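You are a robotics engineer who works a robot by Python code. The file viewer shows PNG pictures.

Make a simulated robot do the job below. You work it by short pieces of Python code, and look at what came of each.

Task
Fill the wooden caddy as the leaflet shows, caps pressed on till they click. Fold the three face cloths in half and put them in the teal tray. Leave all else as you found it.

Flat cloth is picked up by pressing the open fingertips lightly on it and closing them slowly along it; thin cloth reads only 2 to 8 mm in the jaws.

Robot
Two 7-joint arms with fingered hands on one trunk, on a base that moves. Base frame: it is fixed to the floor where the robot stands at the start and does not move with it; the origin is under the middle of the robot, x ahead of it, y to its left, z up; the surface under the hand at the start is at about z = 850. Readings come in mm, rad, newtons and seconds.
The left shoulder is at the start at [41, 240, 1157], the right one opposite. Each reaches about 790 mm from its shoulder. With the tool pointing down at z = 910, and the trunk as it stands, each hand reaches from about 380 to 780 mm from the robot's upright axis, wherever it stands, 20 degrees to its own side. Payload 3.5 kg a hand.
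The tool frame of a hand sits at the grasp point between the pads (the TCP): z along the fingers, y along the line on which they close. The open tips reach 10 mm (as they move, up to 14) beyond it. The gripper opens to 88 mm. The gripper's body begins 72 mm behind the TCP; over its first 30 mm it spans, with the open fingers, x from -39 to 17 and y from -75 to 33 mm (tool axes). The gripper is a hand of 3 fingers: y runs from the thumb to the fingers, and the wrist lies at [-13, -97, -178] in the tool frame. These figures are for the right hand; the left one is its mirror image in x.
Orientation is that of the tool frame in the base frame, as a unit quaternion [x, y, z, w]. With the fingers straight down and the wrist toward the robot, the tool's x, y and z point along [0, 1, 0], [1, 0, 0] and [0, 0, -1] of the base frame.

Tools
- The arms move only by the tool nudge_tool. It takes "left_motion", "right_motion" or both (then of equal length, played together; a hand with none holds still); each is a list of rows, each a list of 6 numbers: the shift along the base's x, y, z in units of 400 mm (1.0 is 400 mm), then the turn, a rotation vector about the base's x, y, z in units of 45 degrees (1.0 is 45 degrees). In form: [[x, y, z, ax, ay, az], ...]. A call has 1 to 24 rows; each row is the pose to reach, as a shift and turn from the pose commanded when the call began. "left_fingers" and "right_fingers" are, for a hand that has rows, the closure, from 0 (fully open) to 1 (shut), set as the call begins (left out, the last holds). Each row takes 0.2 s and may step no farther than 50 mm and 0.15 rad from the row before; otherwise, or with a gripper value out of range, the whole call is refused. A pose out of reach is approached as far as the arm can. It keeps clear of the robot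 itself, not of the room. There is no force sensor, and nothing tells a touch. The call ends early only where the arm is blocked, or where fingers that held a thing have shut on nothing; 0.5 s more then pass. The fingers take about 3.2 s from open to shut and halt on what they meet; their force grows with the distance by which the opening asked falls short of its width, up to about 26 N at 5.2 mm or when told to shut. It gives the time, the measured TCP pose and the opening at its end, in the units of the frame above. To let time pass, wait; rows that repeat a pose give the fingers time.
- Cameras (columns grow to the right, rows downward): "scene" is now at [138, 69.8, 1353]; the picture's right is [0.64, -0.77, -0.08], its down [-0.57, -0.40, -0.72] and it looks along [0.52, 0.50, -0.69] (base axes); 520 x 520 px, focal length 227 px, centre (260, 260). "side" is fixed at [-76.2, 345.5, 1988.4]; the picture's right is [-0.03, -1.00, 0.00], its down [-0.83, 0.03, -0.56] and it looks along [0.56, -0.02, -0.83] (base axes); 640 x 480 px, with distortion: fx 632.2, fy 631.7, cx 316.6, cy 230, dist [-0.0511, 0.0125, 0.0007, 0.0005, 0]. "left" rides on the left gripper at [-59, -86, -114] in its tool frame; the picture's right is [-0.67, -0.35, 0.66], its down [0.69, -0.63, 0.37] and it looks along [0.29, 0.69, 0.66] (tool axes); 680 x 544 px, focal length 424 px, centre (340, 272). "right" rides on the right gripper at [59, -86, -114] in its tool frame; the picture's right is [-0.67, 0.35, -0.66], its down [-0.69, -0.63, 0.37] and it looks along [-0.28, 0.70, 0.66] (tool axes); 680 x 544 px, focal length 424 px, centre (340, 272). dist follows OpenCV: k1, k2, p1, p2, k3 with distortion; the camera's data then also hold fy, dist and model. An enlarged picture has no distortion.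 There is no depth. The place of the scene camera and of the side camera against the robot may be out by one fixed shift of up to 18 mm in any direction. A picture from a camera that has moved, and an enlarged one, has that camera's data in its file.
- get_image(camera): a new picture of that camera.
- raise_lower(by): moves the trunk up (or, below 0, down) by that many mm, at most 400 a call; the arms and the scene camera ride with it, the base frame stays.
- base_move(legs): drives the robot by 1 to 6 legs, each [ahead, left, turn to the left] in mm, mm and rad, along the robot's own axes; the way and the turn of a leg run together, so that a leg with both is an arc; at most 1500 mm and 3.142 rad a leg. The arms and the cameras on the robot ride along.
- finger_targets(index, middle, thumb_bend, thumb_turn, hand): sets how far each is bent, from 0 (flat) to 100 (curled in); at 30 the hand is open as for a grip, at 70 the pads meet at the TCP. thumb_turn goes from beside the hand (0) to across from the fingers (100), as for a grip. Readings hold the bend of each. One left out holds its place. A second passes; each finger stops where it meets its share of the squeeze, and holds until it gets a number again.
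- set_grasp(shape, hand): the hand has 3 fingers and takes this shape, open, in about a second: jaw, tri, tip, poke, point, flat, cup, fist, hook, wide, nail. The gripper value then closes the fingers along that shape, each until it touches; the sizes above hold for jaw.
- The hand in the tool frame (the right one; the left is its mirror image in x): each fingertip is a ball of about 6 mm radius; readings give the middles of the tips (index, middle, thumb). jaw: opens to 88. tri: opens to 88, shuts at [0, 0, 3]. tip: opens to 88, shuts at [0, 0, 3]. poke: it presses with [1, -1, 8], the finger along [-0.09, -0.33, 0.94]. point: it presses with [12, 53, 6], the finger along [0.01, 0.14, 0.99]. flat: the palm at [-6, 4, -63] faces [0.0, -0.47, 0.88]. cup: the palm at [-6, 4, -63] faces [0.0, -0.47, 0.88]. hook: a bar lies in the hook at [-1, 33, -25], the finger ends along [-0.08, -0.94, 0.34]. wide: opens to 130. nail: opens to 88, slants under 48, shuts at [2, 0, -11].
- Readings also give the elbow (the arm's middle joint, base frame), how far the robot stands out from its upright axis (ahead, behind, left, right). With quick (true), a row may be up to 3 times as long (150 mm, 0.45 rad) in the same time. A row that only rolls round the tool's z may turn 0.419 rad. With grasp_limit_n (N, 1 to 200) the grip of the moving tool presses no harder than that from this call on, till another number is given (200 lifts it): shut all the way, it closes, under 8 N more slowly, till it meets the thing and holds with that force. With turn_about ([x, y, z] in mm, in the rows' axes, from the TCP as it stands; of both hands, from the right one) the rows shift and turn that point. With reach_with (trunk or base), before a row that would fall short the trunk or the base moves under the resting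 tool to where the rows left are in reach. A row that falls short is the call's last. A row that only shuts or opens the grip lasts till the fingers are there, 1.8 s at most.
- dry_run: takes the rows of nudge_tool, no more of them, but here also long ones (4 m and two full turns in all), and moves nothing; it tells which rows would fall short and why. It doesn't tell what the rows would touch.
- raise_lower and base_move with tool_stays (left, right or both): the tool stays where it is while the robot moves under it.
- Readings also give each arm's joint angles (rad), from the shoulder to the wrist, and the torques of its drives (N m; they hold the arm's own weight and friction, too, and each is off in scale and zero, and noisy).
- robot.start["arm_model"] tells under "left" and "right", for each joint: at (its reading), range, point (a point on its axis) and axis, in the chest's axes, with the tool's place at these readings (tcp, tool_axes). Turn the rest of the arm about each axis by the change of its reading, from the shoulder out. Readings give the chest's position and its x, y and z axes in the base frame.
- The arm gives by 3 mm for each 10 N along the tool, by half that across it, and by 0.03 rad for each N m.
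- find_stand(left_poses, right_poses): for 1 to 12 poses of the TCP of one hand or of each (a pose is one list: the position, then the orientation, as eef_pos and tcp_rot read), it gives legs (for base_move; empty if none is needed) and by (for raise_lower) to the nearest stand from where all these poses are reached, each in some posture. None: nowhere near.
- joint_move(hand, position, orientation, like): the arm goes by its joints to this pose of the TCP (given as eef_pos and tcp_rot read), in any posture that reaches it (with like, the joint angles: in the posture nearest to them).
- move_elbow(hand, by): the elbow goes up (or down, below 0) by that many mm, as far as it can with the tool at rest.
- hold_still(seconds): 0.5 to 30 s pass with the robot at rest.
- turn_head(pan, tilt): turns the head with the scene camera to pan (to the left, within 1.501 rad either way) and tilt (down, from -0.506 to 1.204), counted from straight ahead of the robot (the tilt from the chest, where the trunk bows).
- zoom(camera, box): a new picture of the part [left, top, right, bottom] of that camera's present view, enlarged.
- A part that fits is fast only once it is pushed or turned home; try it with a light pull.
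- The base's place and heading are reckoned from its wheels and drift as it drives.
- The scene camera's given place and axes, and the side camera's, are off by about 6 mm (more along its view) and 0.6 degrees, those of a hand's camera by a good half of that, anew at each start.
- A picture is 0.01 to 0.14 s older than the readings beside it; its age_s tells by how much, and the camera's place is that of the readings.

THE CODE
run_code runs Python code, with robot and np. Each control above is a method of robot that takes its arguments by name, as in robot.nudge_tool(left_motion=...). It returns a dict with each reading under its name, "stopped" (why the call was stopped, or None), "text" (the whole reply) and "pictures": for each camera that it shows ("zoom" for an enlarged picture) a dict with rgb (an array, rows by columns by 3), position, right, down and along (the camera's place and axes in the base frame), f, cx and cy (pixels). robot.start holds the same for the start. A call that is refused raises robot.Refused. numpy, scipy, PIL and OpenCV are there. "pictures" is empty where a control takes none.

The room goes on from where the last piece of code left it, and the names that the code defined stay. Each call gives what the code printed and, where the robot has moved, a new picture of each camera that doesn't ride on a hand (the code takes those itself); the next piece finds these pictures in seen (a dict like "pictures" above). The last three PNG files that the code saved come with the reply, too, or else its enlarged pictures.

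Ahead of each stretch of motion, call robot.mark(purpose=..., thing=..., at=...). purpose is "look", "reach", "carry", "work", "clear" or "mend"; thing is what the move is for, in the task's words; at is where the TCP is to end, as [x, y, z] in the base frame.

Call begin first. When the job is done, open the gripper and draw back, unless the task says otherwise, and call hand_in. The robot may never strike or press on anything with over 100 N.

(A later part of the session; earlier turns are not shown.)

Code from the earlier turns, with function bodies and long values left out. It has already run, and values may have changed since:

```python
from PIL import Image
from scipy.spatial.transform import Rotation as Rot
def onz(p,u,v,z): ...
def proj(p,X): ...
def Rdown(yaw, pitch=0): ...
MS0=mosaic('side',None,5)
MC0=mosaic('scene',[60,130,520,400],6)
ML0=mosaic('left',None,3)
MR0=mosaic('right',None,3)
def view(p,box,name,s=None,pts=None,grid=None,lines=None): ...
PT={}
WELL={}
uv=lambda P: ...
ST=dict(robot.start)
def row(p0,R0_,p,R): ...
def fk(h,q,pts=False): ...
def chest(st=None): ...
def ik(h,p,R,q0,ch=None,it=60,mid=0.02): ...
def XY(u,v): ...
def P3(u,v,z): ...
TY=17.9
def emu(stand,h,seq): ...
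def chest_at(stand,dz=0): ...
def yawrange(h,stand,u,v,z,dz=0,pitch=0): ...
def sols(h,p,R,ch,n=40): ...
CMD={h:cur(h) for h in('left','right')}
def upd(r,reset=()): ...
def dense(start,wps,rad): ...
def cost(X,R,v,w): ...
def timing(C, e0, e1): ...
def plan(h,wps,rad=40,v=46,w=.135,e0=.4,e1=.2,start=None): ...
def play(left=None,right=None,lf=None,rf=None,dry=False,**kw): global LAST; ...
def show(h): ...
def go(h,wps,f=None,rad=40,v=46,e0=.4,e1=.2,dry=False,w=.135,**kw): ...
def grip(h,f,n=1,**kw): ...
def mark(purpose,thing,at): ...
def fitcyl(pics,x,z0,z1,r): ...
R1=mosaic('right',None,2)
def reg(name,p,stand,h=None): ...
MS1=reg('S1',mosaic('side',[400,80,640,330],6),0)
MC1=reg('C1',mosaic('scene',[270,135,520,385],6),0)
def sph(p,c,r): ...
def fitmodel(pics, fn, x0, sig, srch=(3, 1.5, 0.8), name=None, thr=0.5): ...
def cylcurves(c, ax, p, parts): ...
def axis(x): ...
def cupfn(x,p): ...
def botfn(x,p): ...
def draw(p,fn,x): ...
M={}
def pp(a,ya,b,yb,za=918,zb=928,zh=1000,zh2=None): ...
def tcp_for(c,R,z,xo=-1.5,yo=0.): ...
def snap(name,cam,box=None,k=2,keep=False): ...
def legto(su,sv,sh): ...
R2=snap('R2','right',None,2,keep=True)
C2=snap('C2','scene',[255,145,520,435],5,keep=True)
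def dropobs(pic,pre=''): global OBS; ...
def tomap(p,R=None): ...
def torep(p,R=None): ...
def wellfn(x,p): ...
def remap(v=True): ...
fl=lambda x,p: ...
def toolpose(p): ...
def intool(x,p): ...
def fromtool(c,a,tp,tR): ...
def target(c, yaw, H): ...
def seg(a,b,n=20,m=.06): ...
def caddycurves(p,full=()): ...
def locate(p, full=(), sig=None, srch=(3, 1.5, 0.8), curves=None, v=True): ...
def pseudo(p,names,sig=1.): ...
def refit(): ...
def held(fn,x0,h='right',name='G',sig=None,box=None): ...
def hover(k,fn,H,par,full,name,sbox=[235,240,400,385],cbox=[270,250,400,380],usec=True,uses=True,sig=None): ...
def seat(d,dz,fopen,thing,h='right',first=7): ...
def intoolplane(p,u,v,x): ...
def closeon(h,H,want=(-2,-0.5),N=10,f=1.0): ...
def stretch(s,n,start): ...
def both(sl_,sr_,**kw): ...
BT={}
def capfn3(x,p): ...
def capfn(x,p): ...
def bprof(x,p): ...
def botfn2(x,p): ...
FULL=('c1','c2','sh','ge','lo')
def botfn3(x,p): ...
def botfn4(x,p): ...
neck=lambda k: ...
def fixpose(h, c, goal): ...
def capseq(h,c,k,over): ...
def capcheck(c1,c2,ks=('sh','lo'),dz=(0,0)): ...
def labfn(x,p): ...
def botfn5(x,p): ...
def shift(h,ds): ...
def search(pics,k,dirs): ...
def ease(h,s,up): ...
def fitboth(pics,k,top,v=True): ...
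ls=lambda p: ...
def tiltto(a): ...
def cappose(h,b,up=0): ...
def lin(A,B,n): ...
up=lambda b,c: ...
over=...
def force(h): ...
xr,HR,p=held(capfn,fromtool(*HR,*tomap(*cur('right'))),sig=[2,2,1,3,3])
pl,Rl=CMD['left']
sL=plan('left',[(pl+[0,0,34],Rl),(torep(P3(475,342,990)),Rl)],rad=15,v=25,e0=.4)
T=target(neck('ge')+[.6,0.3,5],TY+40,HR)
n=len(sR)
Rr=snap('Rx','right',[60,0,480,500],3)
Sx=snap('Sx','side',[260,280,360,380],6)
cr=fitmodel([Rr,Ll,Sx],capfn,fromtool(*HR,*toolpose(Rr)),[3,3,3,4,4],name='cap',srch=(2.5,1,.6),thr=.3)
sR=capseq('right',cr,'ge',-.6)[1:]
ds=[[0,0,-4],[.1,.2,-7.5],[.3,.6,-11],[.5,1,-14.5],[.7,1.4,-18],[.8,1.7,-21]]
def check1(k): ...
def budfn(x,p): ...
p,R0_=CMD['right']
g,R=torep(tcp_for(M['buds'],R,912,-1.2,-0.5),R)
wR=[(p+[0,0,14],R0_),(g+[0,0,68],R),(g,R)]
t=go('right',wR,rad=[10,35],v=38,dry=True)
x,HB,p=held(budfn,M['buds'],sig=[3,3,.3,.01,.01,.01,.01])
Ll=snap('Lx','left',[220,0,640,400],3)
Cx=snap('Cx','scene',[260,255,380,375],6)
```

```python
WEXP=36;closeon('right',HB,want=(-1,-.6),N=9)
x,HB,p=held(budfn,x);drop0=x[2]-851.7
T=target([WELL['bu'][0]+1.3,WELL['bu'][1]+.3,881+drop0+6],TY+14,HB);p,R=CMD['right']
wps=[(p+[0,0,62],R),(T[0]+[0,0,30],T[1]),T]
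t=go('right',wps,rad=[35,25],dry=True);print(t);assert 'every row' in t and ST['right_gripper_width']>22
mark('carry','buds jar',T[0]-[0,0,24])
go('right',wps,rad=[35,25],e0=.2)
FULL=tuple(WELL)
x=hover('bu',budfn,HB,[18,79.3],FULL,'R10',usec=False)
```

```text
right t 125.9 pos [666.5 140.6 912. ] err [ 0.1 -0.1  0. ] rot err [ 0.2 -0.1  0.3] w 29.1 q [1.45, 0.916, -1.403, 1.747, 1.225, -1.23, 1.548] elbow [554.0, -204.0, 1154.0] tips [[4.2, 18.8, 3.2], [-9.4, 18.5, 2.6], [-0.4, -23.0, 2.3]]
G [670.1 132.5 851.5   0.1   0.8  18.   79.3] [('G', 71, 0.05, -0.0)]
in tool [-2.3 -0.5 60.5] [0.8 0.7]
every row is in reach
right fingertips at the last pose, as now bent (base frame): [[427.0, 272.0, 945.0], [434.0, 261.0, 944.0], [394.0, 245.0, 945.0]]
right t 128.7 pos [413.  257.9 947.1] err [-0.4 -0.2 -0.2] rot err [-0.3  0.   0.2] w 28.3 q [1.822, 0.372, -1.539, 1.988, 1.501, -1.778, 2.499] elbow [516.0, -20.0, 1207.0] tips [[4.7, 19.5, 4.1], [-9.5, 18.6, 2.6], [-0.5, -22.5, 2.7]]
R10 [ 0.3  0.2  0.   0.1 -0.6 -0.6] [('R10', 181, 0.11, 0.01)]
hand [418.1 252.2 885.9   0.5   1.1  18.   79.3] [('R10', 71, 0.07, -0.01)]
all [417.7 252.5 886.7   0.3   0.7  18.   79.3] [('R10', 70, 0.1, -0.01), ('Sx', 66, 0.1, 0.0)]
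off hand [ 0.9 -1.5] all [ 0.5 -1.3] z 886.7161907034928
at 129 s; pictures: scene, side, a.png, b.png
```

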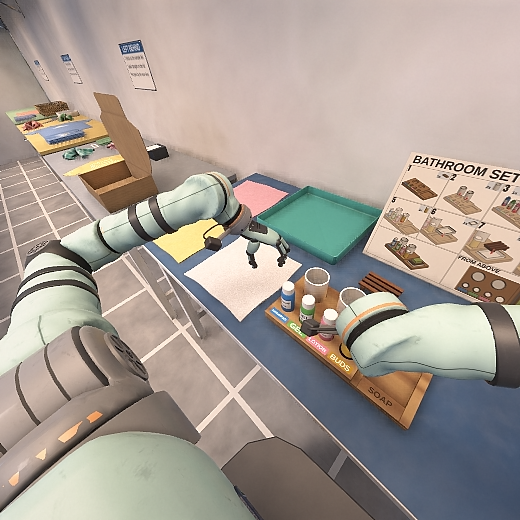

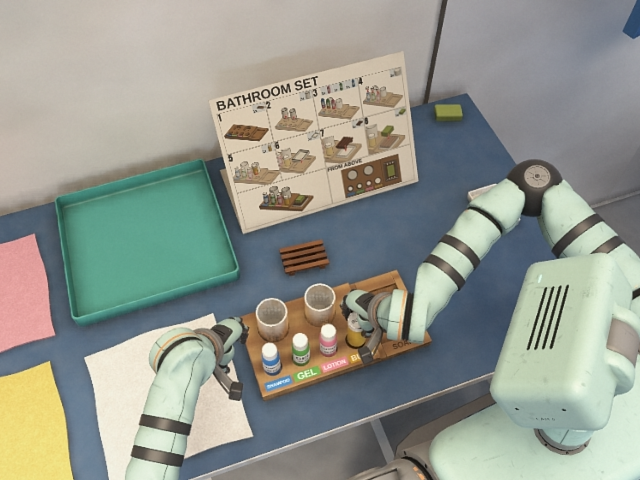

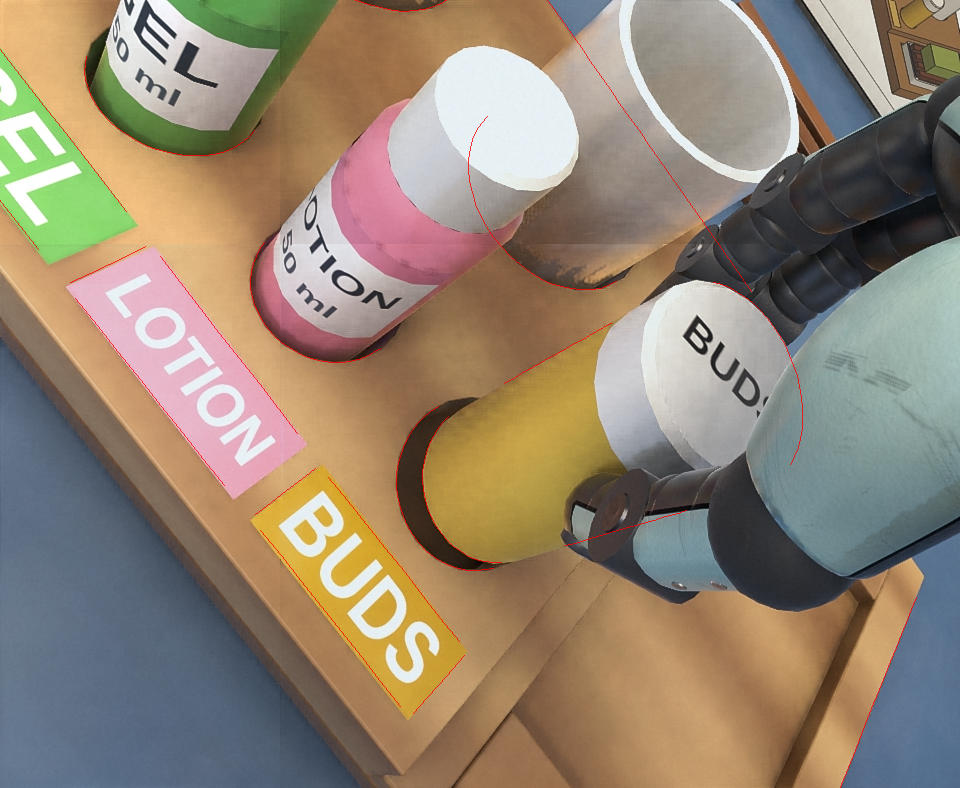

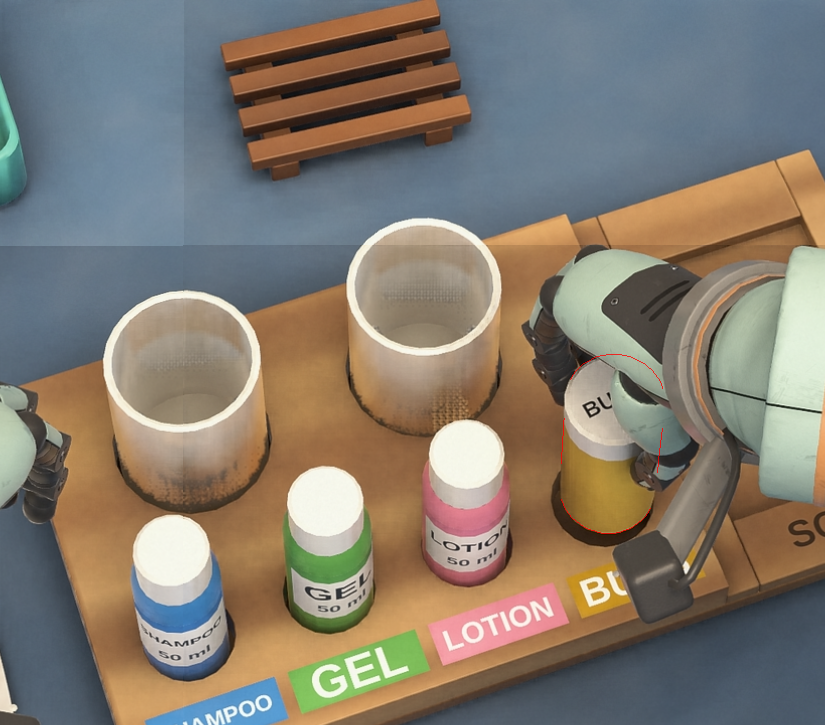

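```python
ok=seat([-.5,1.3],23.2,0.40,'buds jar',first=4)
def frame(x):
    # x: centre(3), yaw deg, tilt about long axis, tilt about short axis
    R=Rot.from_euler('z',x[3],degrees=True)*Rot.from_euler('xy',x[4:6],degrees=True);return np.array(x[:3]),R
def rrect(c,R,L,W,z,which=(0,1,2,3),m=.1):
    out=[]
    for i in which:
        s=(1,1,-1,-1)[i]
        a,b=((np.array([s*L/2,-W/2,z]),np.array([s*L/2,W/2,z])) if i%2==0 else (np.array([-L/2,s*W/2,z]),np.array([L/2,s*W/2,z])))
        out.append(c+R.apply(seg(a,b,16,m)))
    return out
def facing(c,R,p,L,W):
    v=R.inv().apply(p['position']-c);return [i for i,t in enumerate((v[0]>L/2,v[1]>W/2,v[0]<-L/2,v[1]<-W/2)) if t]
def dishfn(x,p):
    c,R=frame(x);L,W,H,t=x[6:10];f=facing(c,R,p,L,W);nf=[i for i in range(4) if i not in f]
    return rrect(c,R,L-.6,W-.6,H-.3,nf)+rrect(c,R,L-2*t,W-2*t,H-.3,f)+rrect(c,R,L-.8,W-.8,.8,f)
cs=[onz(MS1,u/.8,v/.8,870) for u,v in[(327,538),(466,496),(584,668),(440,714)]];print(cs,np.linalg.norm(np.diff(cs+cs[:1],axis=0),axis=1))
c=np.mean(cs,0);d=cs[0]-cs[3]+cs[1]-cs[2]
DISH=fitmodel([MS1,MC1,R1],dishfn,[c[0],c[1],851.7,np.degrees(np.arctan2(d[1],d[0])),0,0,111,75,18,3],[3,3,.1,3,.01,.01,3,3,3,1.5],name='dish',srch=(3,1.5,.8))
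view(MS1,[380,580,760,950],'a.png',s=2.5,lines=draw(MS1,dishfn,DISH));view(R1,[560,490,840,770],'b.png',s=3,lines=draw(R1,dishfn,DISH))
rc=np.mean([PT[k] for k in('rBL','rBR','rFL','rFR')],0);print('recess',rc,uv(rc),[np.linalg.norm(PT[a]-PT[b]) for a,b in(('rBL','rBR'),('rFL','rFR'),('rBL','rFL'),('rBR','rFR'))],uv(PT['tFR']),uv(PT['rFL']))
view(R2,[180,120,460,430],'c.png',s=3)
```

```text
right t 130.0 pos [412.6 259.1 924. ] err [-0.3 -0.3 -0.1] rot err [ 0.1 -0.1  0.2] w 28.3 q [1.778, 0.344, -1.578, 1.97, 1.431, -1.766, 2.515] elbow [516.0, -16.0, 1190.0] tips [[4.7, 19.5, 4.1], [-9.5, 18.6, 2.6], [-0.5, -22.5, 2.7]]
right t 131.4 pos [412.6 259.2 924.2] err [-0.3 -0.2  0.1] rot err [ 0.1 -0.1  0.2] w 51.5 q [1.778, 0.344, -1.578, 1.97, 1.431, -1.766, 2.515] elbow [516.0, -16.0, 1191.0] tips [[4.7, 32.1, 3.7], [-9.8, 32.2, 4.2], [-0.7, -32.7, 1.7]]
[array([772.4, -24. , 870. ]), array([795.1, -93.8, 870. ]), array([ 694.3, -128.2,  870. ]), array([671.3, -58.1, 870. ])] [ 73.4 106.5  73.8 106.6]
dish [732.3 -75.9 851.9  18.3  -0.   -0.  109.6  74.7  19.3   3. ] [('S1', 96, 0.09, 0.0), ('C1', 96, 0.12, -0.0), ('R1', 90, 0.12, 0.01)]
recess [477.2 183.7 871.4] [510.6  28. ] [np.float64(78.49285854583863), np.float64(77.92059878130043), np.float64(114.94396083750213), np.float64(114.31231029810718)] [426.1  81.9] [453.3  67. ]
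at 131 s; pictures: scene, side, a.png, b.png, c.png
```

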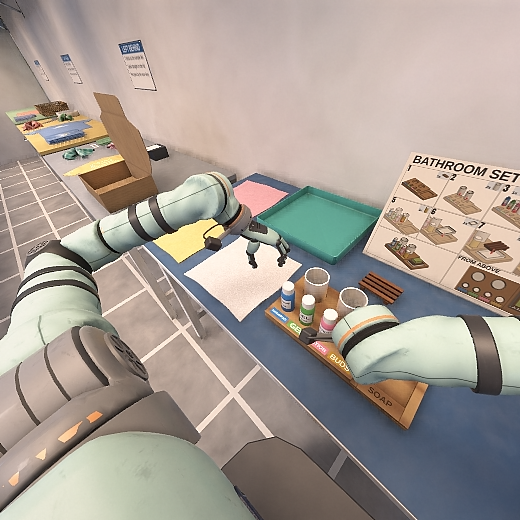

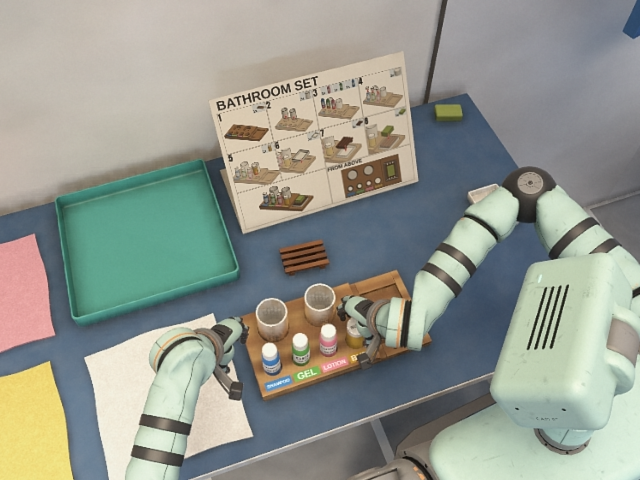

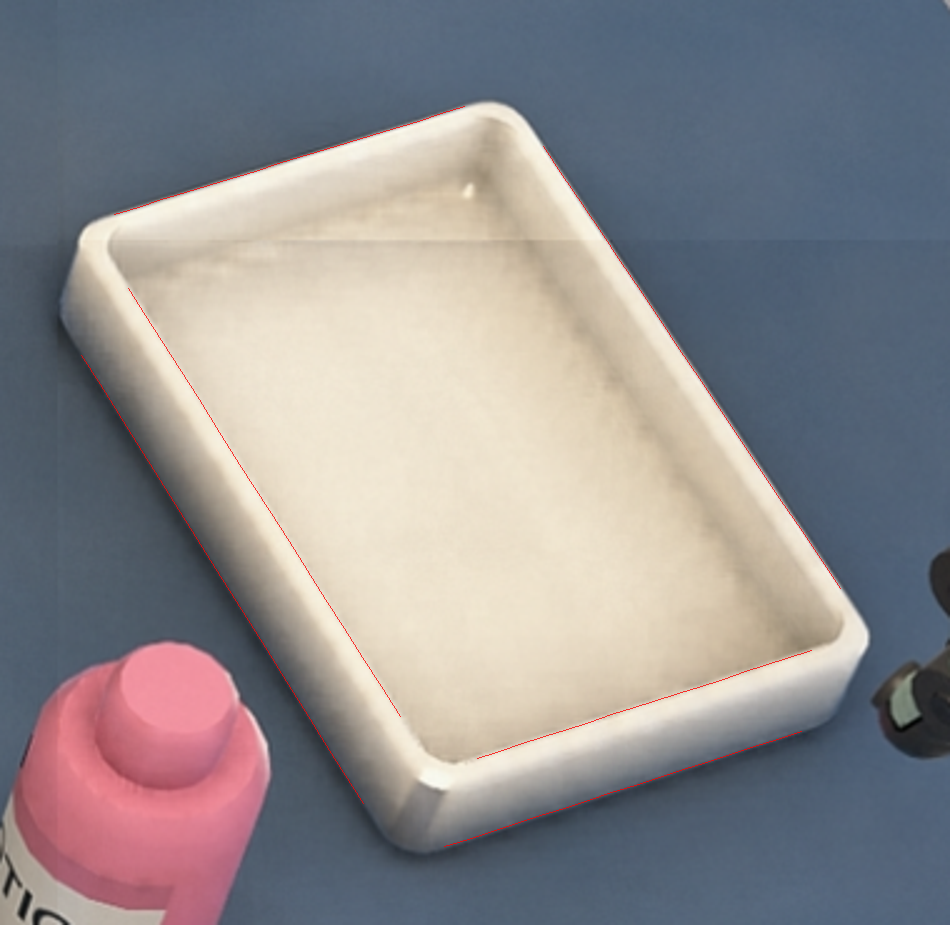

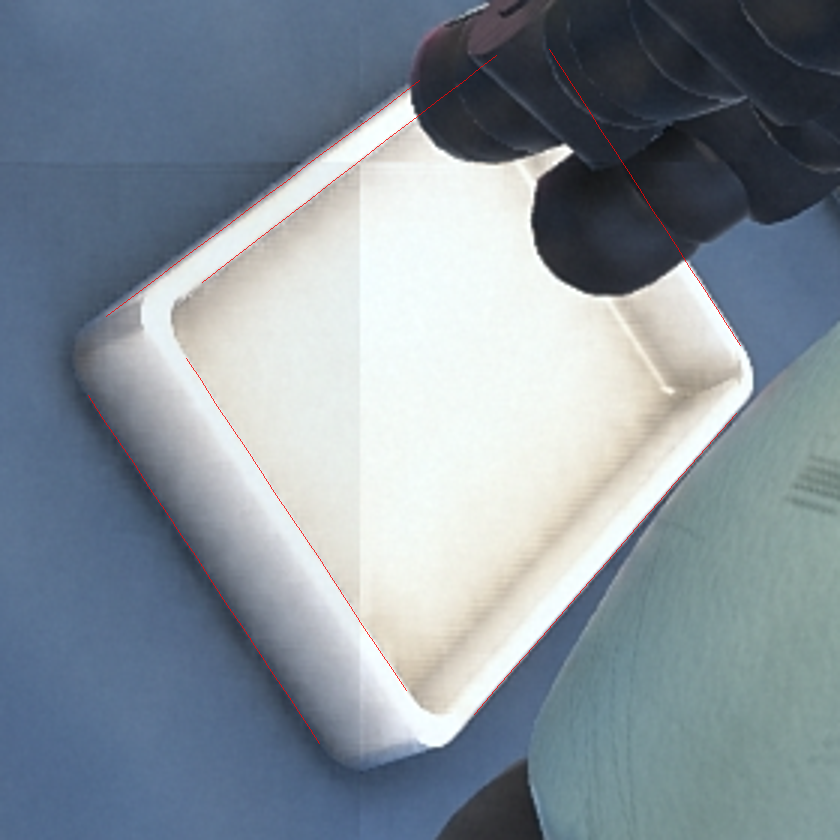

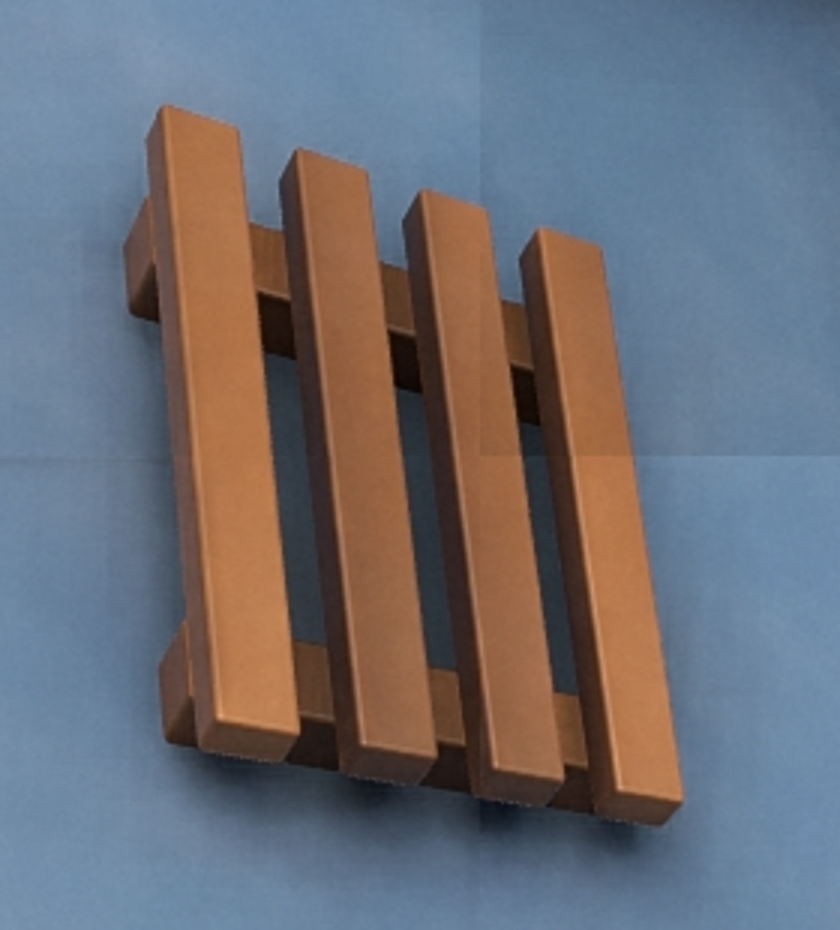

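```python
p,R0_=CMD['right'];R=Rdown(DISH[3]+90);g,R=torep(tcp_for(DISH,R,851.7+16.8,-1.0,0),R)
mark('reach','soap dish',g)
w1=[(p+[0,0,55],R0_),(P3(520,20,985),Rdown(TY+25))];w2=[(g+[0,0,50],R),(g,R)]
t=go('right',w1+w2,rad=[25,50,35],dry=True);print(t);assert 'every row' in t
s=plan('right',w1+w2,rad=[25,50,35],e0=.3);print(len(s),[int(a[0][2]) for a in s])
play(right=s[:3]);play(right=s[3:],rf=0);show('right')
def heldbox(fn,x0,sig,name='G',box=None,h='right'):
    p=snap(name,h,box or [0,100,480,544],2);x=fitmodel([p],fn,x0,sig,name=name,srch=(3,1.5,.8));tp,tR=toolpose(p);c,R=frame(x)
    H=(tR.inv().apply(c-tp),tR.inv()*R);print('in tool',H[0],(Rdown(90)*H[1]).as_euler('zxy',degrees=True));return x,H,p
x,HD,p=heldbox(dishfn,DISH,[3,3,.3,2,.01,.01,.01,.01,.01,.01]);view(p,[0,0,960,888],'a.png',s=1,lines=draw(p,dishfn,x))
```

```text
every row is in reach
right fingertips at the last pose, as now bent (base frame): [[716.0, -41.0, 866.0], [730.0, -36.0, 865.0], [742.0, -101.0, 866.0]]
16 [937, 966, 981, 982, 980, 973, 966, 958, 951, 943, 935, 928, 918, 897, 877, 868]
right t 135.7 pos [731.3 -70.1 868.3] err [ 0.1 -0.7 -0.2] rot err [ 0.2 -0.2  0. ] w 81.4 q [1.107, 1.122, -1.091, 1.093, 2.594, -1.463, -1.072] elbow [525.0, -293.0, 1112.0] tips [[6.4, 50.4, 2.2], [-10.0, 50.2, 4.3], [0.1, -50.1, 1.1]]
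G [730.5 -74.8 852.3  18.4  -0.   -0.  109.6  74.7  19.3   3. ] [('G', 75, 0.09, 0.02)]
in tool [ 0.2  2.2 16. ] [ 0.1 -0.1  0.2]
at 137 s; pictures: scene, side, a.png
```

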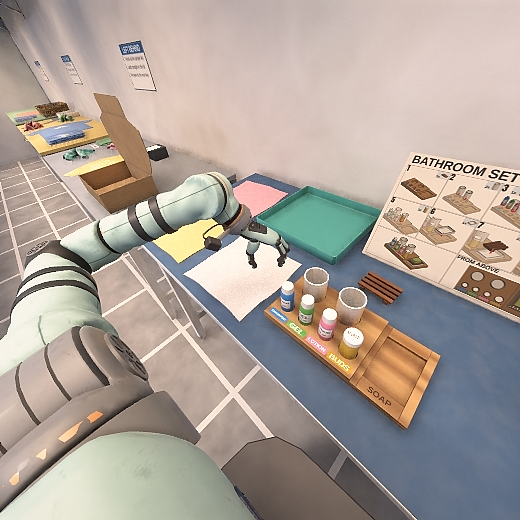

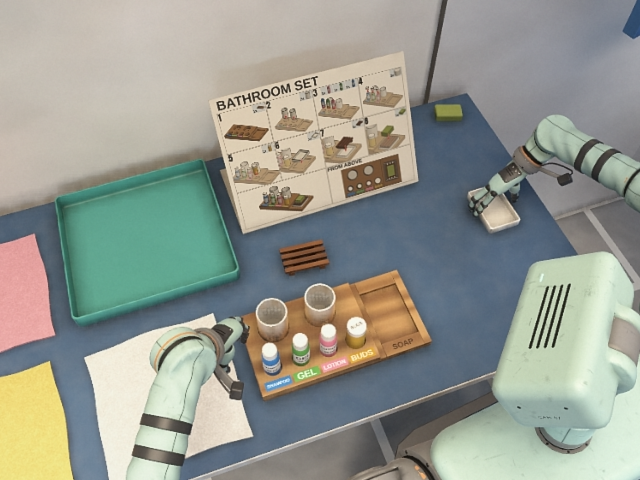

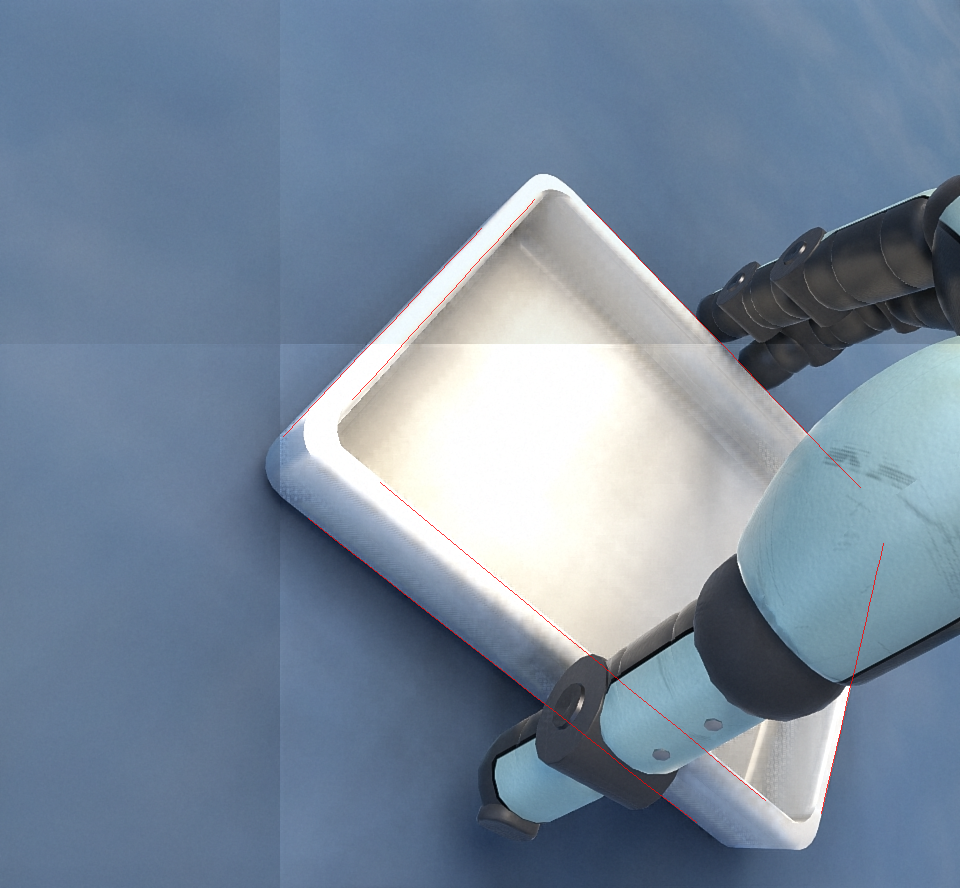

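```python
WEXP=75;closeon('right',HD,want=(-.8,0),N=14)
SG=[3,3,2,2,2,2,.01,.01,.01,.01]
x,HD,p=heldbox(dishfn,x,[3,3,.3,2,1,1,.01,.01,.01,.01])
def boxtarget(c,yaw,H):
    R=Rot.from_euler('z',yaw,degrees=True)*H[1].inv();return torep(np.array(c,float)-R.apply(H[0]),R)
def boxfromtool(H,tp,tR,par):
    e=(tR*H[1]).as_euler('ZYX',degrees=True);return np.r_[tp+tR.apply(H[0]),e[0],e[2],e[1],par]
RC=np.mean([PT[k] for k in('rBL','rBR','rFL','rFR')],0);d=PT['rBL']+PT['rBR']-PT['rFL']-PT['rFR'];RY=np.degrees(np.arctan2(d[1],d[0]));print(RC,RY)
T=boxtarget([RC[0]+.5,RC[1],871.4+6],RY,HD);p,R=CMD['right']
wps=[(p+[0,0,50],R),(T[0]+[0,0,28],T[1]),T]
t=go('right',wps,rad=[30,22],dry=True);print(t);assert 'every row' in t and ST['right_gripper_width']>60
view(snap('G','right',[0,100,480,544],2),[0,0,960,888],'a.png',s=1)
```

```text
right t 140.3 pos [729.5 -67.5 868.6] err [-0.   0.2  0.1] rot err [ 0.  -0.2 -0.1] w 68.6 q [1.107, 1.124, -1.091, 1.108, 2.585, -1.452, -1.063] elbow [525.0, -293.0, 1112.0] tips [[5.8, 41.5, 3.2], [-9.3, 41.9, 2.9], [-0.1, -39.9, 2.2]]
G [729.8 -73.3 852.6  18.8  -0.8   1.2 109.6  74.7  19.3   3. ] [('G', 83, 0.14, 0.02)]
in tool [-0.4  0.8 16. ] [ 0.6 -0.8  1.4]
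[477.2 183.7 871.4] 17.85704142013438
every row is in reach
right fingertips at the last pose, as now bent (base frame): [[456.0, 223.0, 891.0], [470.0, 229.0, 891.0], [486.0, 148.0, 891.0]]
at 140 s; pictures: scene, side, a.png
```

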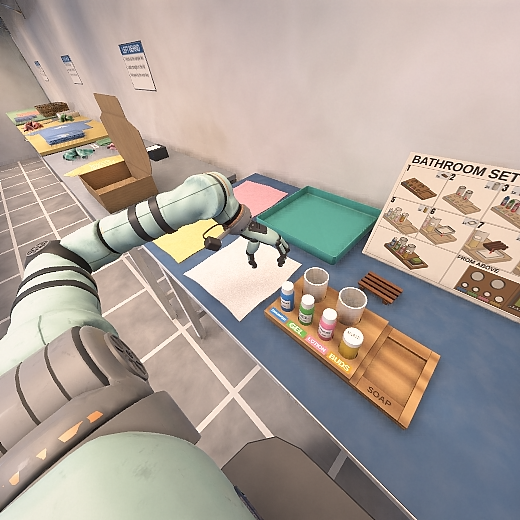

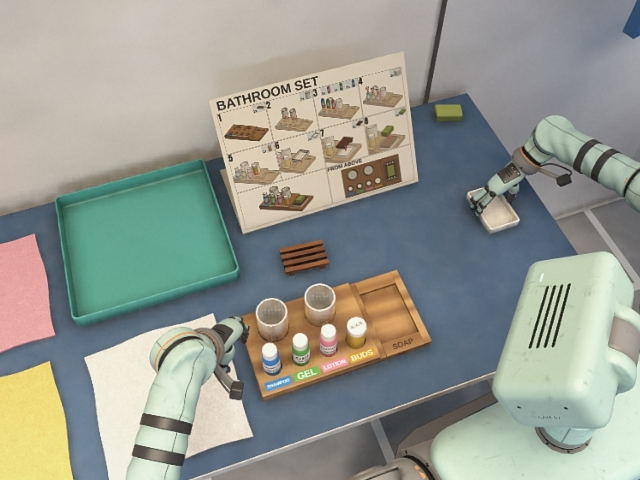

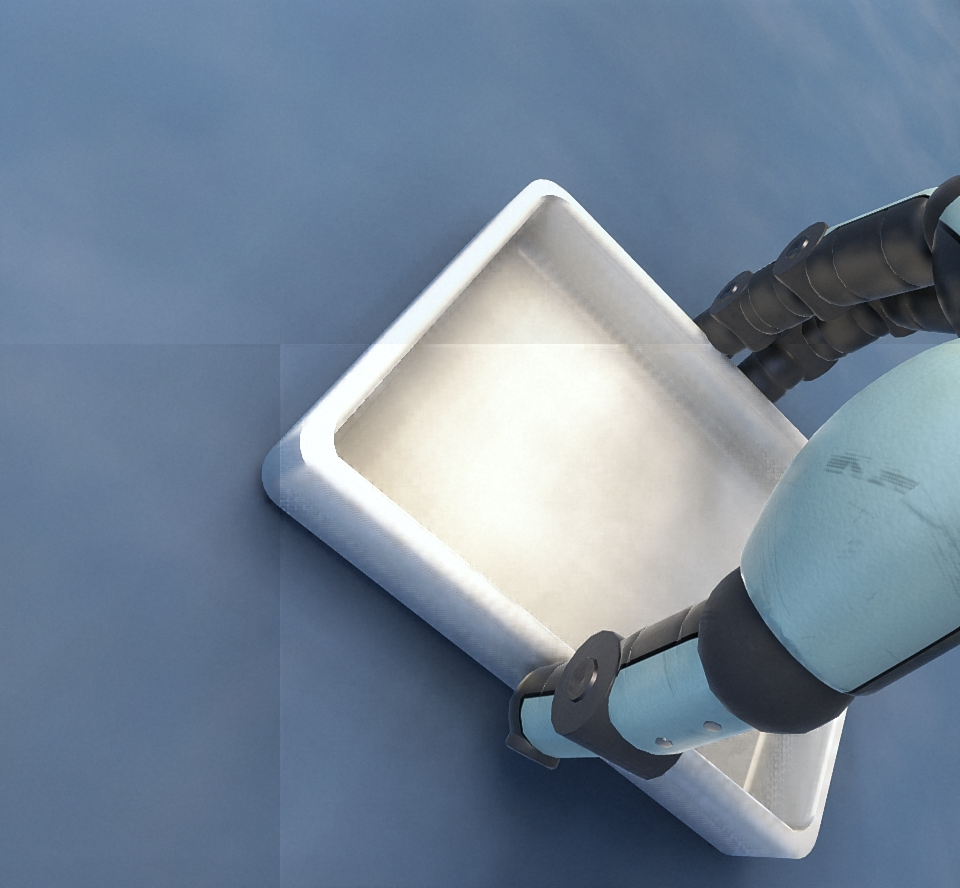

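```python
HD=(HD[0],Rdown(90).inv()*Rot.from_euler('z',.4,degrees=True))
T=boxtarget([RC[0]+.5,RC[1],871.4+6],RY,HD);wps=[(p+[0,0,50],R),(T[0]+[0,0,28],T[1]),T]
mark('carry','soap dish',T[0]-[0,0,12])
go('right',wps,rad=[30,22],e0=.15,v=40)
def caddy2(p,full=()):
    out=[seg(PT[a],PT[b],20) for a,b in(('lBR','lFR'),('rFL','rFR'),('buTL','buTR'),('buBL','buBR'),('buTR','buBR'),('buTL','buBL'),('loTL','loTR'),('loBL','loBR'),('loTR','loBR'),('loTL','loBL'),('geTL','geTR'),('geBL','geBR'),('geTR','geBR'))]
    return out+[c for k,w in WELL.items() for c in cylcurves(np.array(w[:3]),np.array([0,0,1.]),p,[('arc',0,w[3],-80,80)])]
Rr=snap('Rx','right',[0,0,480,544],2);Sx=snap('Sx','side',[330,240,460,370],6);Cx=snap('Cx','scene',[300,290,470,440],5)
for q in(Rr,Cx): locate(q,curves=caddy2)
x=fitmodel([Rr,Sx,Cx],dishfn,boxfromtool(HD,*toolpose(Rr),DISH[6:]),SG,name='dish',srch=(3,1.5,.8));print('off',uv(x[:3]-RC),x[3]-RY)
rl=lambda q:draw(q,dishfn,x)+[proj(q,c) for c in caddy2(q)]
view(Rr,[0,0,960,1088],'a.png',s=.9,lines=rl(Rr));view(Sx,[0,0,780,780],'b.png',s=1,lines=rl(Sx));view(Cx,[0,0,850,750],'c.png',s=1,lines=rl(Cx))
```

```text
right t 144.0 pos [474.5 186.1 893.4] err [ 0.1 -0.4  0. ] rot err [0.2 0.1 0.1] w 68.6 q [1.344, 0.815, -1.321, 1.923, 1.681, -0.932, 0.122] elbow [552.0, -187.0, 1115.0] tips [[5.6, 41.6, 1.8], [-9.3, 41.9, 2.9], [-0.1, -39.9, 2.2]]
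Rx [-0.5  0.3  0.1 -1.  -8.9 -3.2] [('Rx', 324, 0.1, -0.02)]
Cx [ 0.1 -0.3  0.3  1.8 -6.5 -0.9] [('Cx', 335, 0.15, -0.02)]
dish [478.5 182.9 876.8  17.8   0.2   0.8 109.6  74.7  19.3   3. ] [('Rx', 87, 0.19, -0.01), ('Sx', 87, 0.18, -0.09), ('Cx', 75, 0.23, 0.02)]
off [ 1.  -1.2] -0.05450329830348011
at 144 s; pictures: scene, side, a.png, b.png, c.png
```

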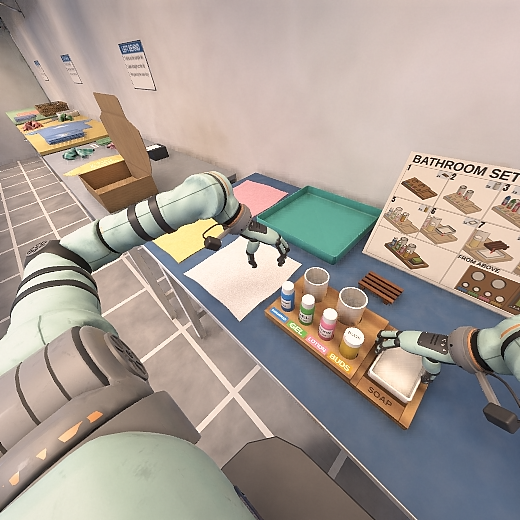

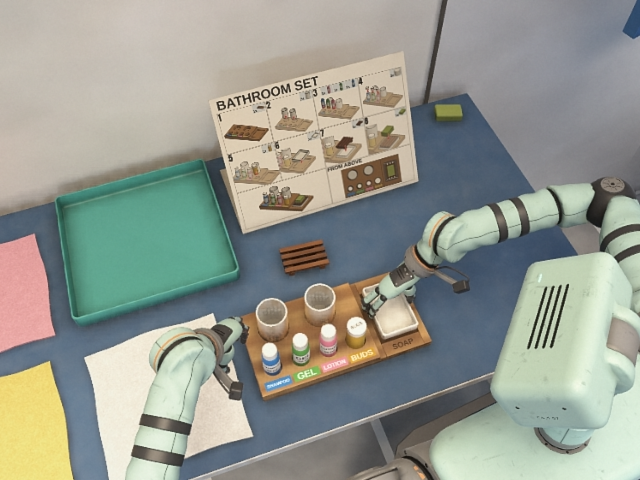

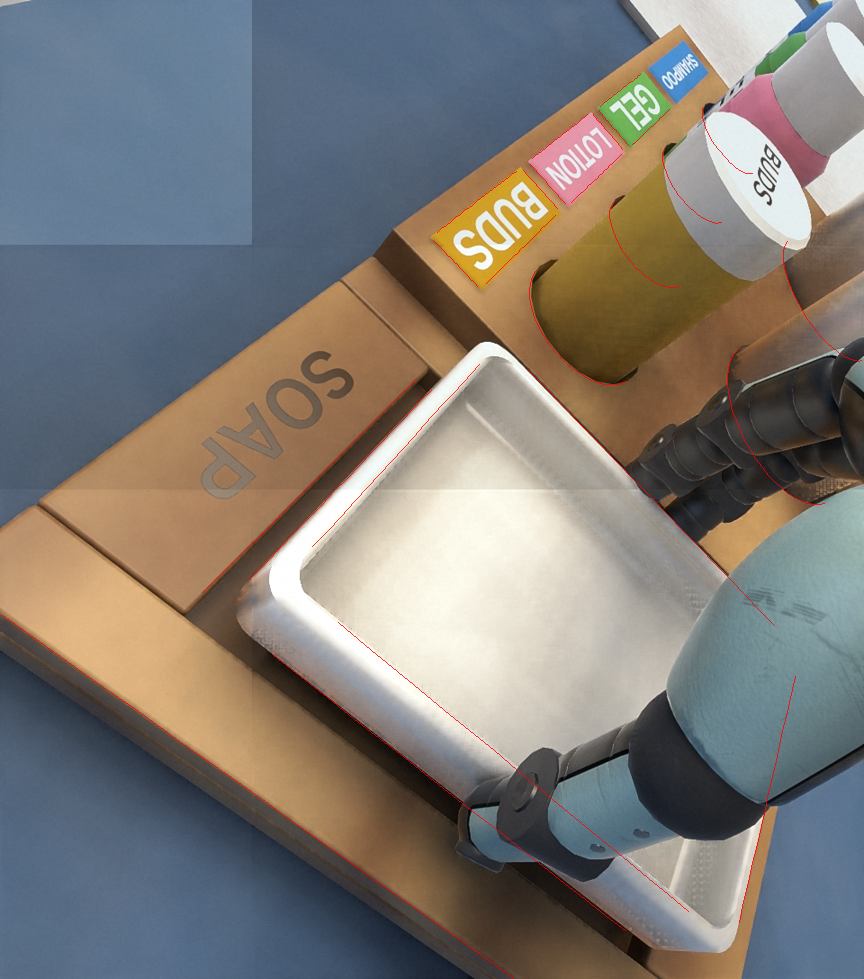

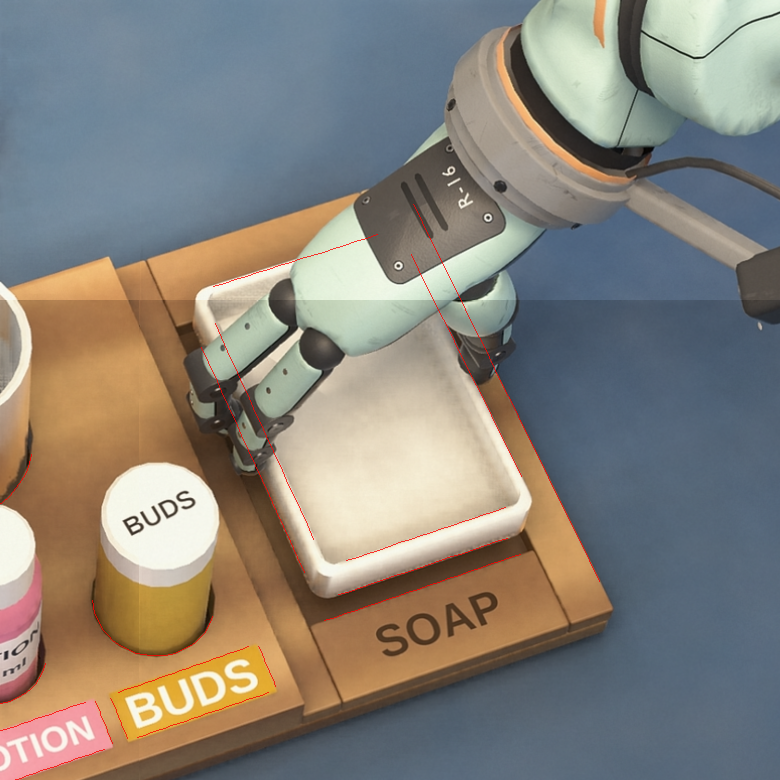

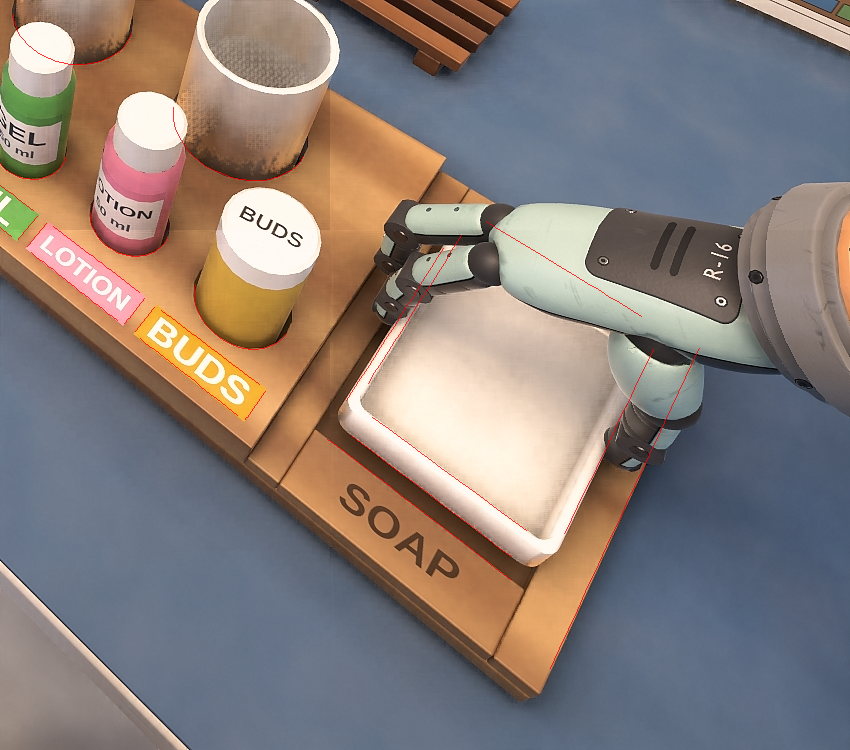

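```python
d=XY(-1.0,1.1);ok=seat(d,12.4,0.07,'soap dish',first=2.5)
def rackfn(x,p):
    c,R=frame(x);L,W,H,sw,st=x[6:11];out=[];v=R.inv().apply(p['position']-c)
    for i in range(4):
        y0=-W/2+i*(W-sw)/3
        for y,z in(((y0,H),(y0+sw,H-st)) if v[1]>y0+sw else ((y0+sw,H),(y0,H-st))):
            if z==H or (v[1]>0 and i==3) or (v[1]<0 and i==0): out.append(c+R.apply(seg(np.array([-L/2,y,z]),np.array([L/2,y,z]),12)))
        for s in(1,-1): out.append(c+R.apply(seg(np.array([s*L/2,y0,H-(st if s*v[0]>L/2 else 0)]),np.array([s*L/2,y0+sw,H-(st if s*v[0]>L/2 else 0)]),5,.15)))
    return out
kc=np.mean([PT[k] for k in('kBL','kBR','kFL','kFR')],0);d=PT['kBL']-PT['kBR'];print(kc,np.degrees(np.arctan2(d[1],d[0])))
RACK=fitmodel([MS0,MC0,ML0,R2,C2],rackfn,[kc[0],kc[1],851.7,np.degrees(np.arctan2(d[1],d[0])),0,0,94,52,20,9,7],[3,3,.01,3,.01,.01,3,3,3,2,2],name='rack',srch=(2,1,.6))
view(R2,[180,120,460,430],'c.png',s=3,lines=draw(R2,rackfn,RACK))
Rr=snap('Rx','right',[0,0,480,544],2);Sx=snap('Sx','side',[330,240,460,370],6);Cx=snap('Cx','scene',[300,290,470,440],5)
for q in(Rr,Cx): locate(q,curves=caddy2,v=False)
DIN=fitmodel([Rr,Sx,Cx],dishfn,np.r_[RC[:2],863.3,RY,0,0,DISH[6:]],SG,name='dish',srch=(2,1,.6));print('off',uv(DIN[:3]-RC))
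Image.fromarray(Sx['rgb']).save('b.png');Image.fromarray(Rr['rgb']).save('a.png')
```

```text
right t 145.1 pos [473.4 187.1 881.5] err [ 0.3 -0.1  0.5] rot err [0.2 0.1 0.1] w 68.6 q [1.321, 0.799, -1.33, 1.909, 1.653, -0.918, 0.115] elbow [550.0, -185.0, 1107.0] tips [[5.6, 41.6, 1.8], [-9.3, 41.9, 2.9], [1.7, -41.1, 1.8]]
right t 146.2 pos [473.2 186.4 881.2] err [ 0.1 -0.8  0.2] rot err [0.2 0.1 0.1] w 79.5 q [1.321, 0.801, -1.33, 1.911, 1.651, -0.918, 0.115] elbow [550.0, -185.0, 1107.0] tips [[5.2, 45.8, 3.2], [-9.2, 47.3, 3.4], [0.5, -47.7, 2.2]]
[619.1 349.  871.6] 102.85755081104053
rack [618.5 349.  851.7 102.8  -0.   -0.   93.5  53.8  19.5  10.8   6.9] [('S0', 87, 0.19, -0.02), ('C0', 74, 0.14, 0.01), ('L0', 62, 0.07, 0.01), ('R2', 84, 0.11, -0.01), ('C2', 72, 0.04, 0.02)]
Traceback (most recent call last):
  File "code69", line 15, in <module>
    DIN=fitmodel([Rr,Sx,Cx],dishfn,np.r_[RC[:2],863.3,RY,0,0,DISH[6:]],SG,name='dish',srch=(2,1,.6));print('off',uv(DIN[:3]-RC))
  File "code21", line 24, in fitmodel
    x=least_squares(f,x,x_scale=np.minimum(sig,1),diff_step=None,max_nfev=40).x
      ~~~~~~~~~~~~~^^^^^^^^^^^^^^^^^^^^^^^^^^^^^^^^^^^^^^^^^^^^^^^^^^^^^^^^^^
  File "code21", line 21, in f
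    rr=[(((proj(p,np.concatenate(fn(y,p)))-e)*nr).sum(1)*m/0.15)[ok] for p,e,nr,ok,m in E]
           ~~~~~~~~~~~~~~~~~~~~~~~~~~~~~~~^~
ValueError: operands could not be broadcast together with shapes (80,2) (96,2)
at 146 s; pictures: scene, side, c.png
```

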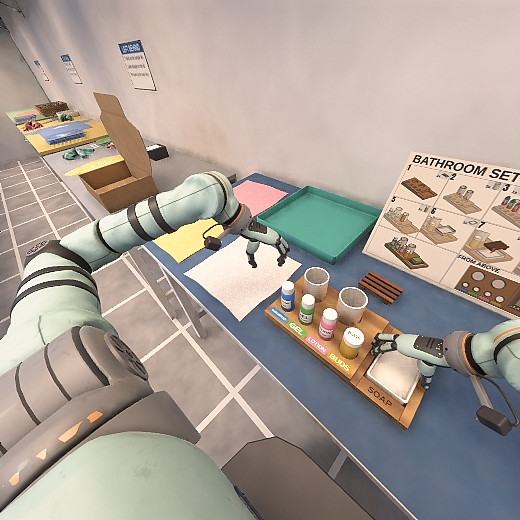

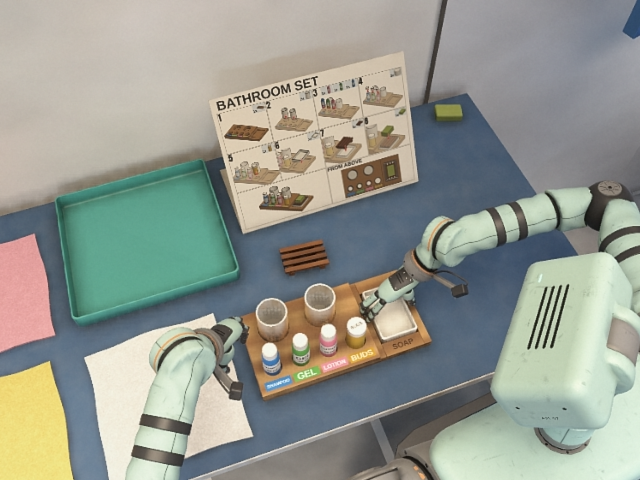

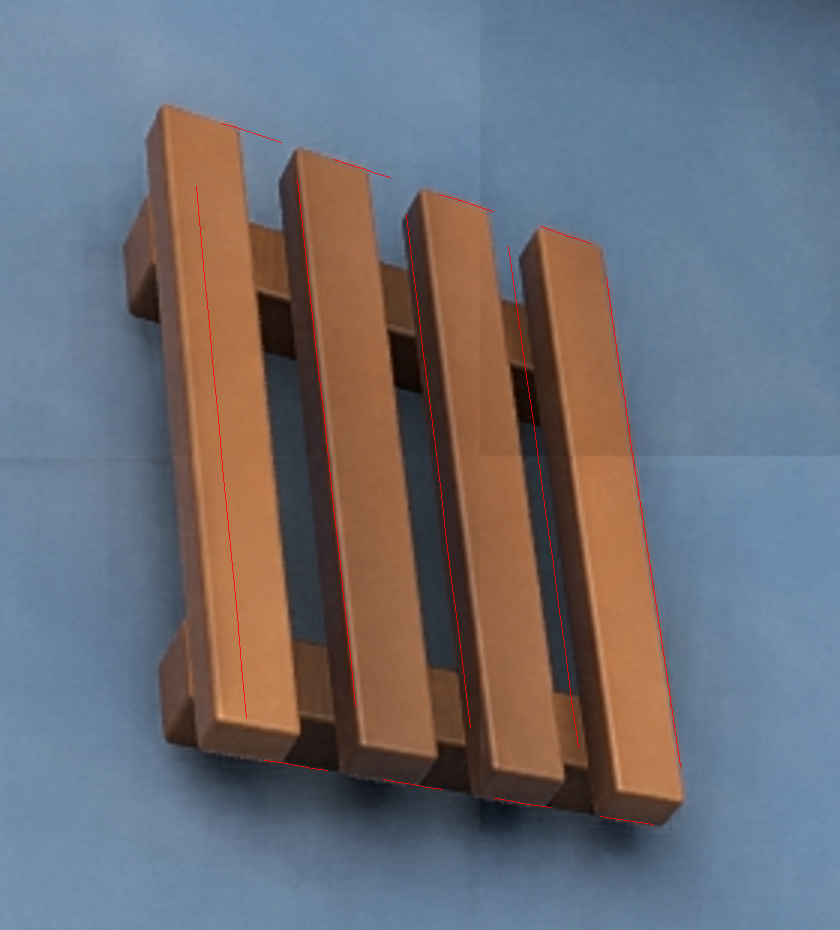

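```python
_fm=fitmodel
def fitmodel(pics,fn,x0,*a,**k):
    global XREF;XREF=np.array(x0,float);return _fm(pics,fn,x0,*a,**k)
def dishfn(x,p):
    c,R=frame(x);L,W,H,t=x[6:10];f=facing(*frame(XREF),p,L,W);nf=[i for i in range(4) if i not in f]
    return rrect(c,R,L-.6,W-.6,H-.3,nf)+rrect(c,R,L-2*t,W-2*t,H-.3,f)+(rrect(c,R,L-.8,W-.8,.8,f) if XREF[2]<860 or XREF[2]>870 else [])
def rackfn(x,p):
    c,R=frame(x);L,W,H,sw,st=x[6:11];out=[];c0,R0_=frame(XREF);v=R0_.inv().apply(p['position']-c0)
    for i in range(4):
        y0=-W/2+i*(W-sw)/3
        for y,z in(((y0,H),(y0+sw,H-st)) if v[1]>0 else ((y0+sw,H),(y0,H-st))):
            if z==H or (v[1]>35 and i==3) or (v[1]<-35 and i==0): out.append(c+R.apply(seg(np.array([-L/2,y,z]),np.array([L/2,y,z]),12)))
        for s in(1,-1): z=H-(st if s*v[0]>47 else 0);out.append(c+R.apply(seg(np.array([s*L/2,y0,z]),np.array([s*L/2,y0+sw,z]),5,.15)))
    return out
RACK=fitmodel([MS0,MC0,ML0,R2,C2],rackfn,[618.5-3.4,349-.8,851.7,102.8,0,0,93.5,60.5,19.6,10,7],[3,3,.01,3,.01,.01,3,3,3,2,2],name='rack',srch=(2,1,.6))
view(R2,[180,120,460,430],'c.png',s=3,lines=draw(R2,rackfn,RACK))
DIN=fitmodel([Rr,Sx,Cx],dishfn,np.r_[RC[:2],863.3,RY,0,0,DISH[6:]],SG,name='dish',srch=(2,1,.6));print('off',uv(DIN[:3]-RC))
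Image.fromarray(Sx['rgb']).save('b.png');Image.fromarray(Rr['rgb']).save('a.png')
```

```text
rack [615.6 348.3 851.7 102.7   0.   -0.   93.4  59.4  19.7   9.5   7.5] [('S0', 100, 0.01, -0.01), ('C0', 99, 0.01, -0.0), ('L0', 98, 0.07, 0.01), ('R2', 100, 0.01, -0.01), ('C2', 99, 0.01, 0.0)]
dish [477.4 183.  864.3  17.3  -0.4   0.2 109.6  74.7  19.3   3. ] [('Rx', 43, 0.05, -0.0), ('Sx', 50, 0.1, -0.05), ('Cx', 46, 0.19, 0.07)]
off [ 0.  -0.7]
at 146 s; pictures: c.png, b.png, a.png
```

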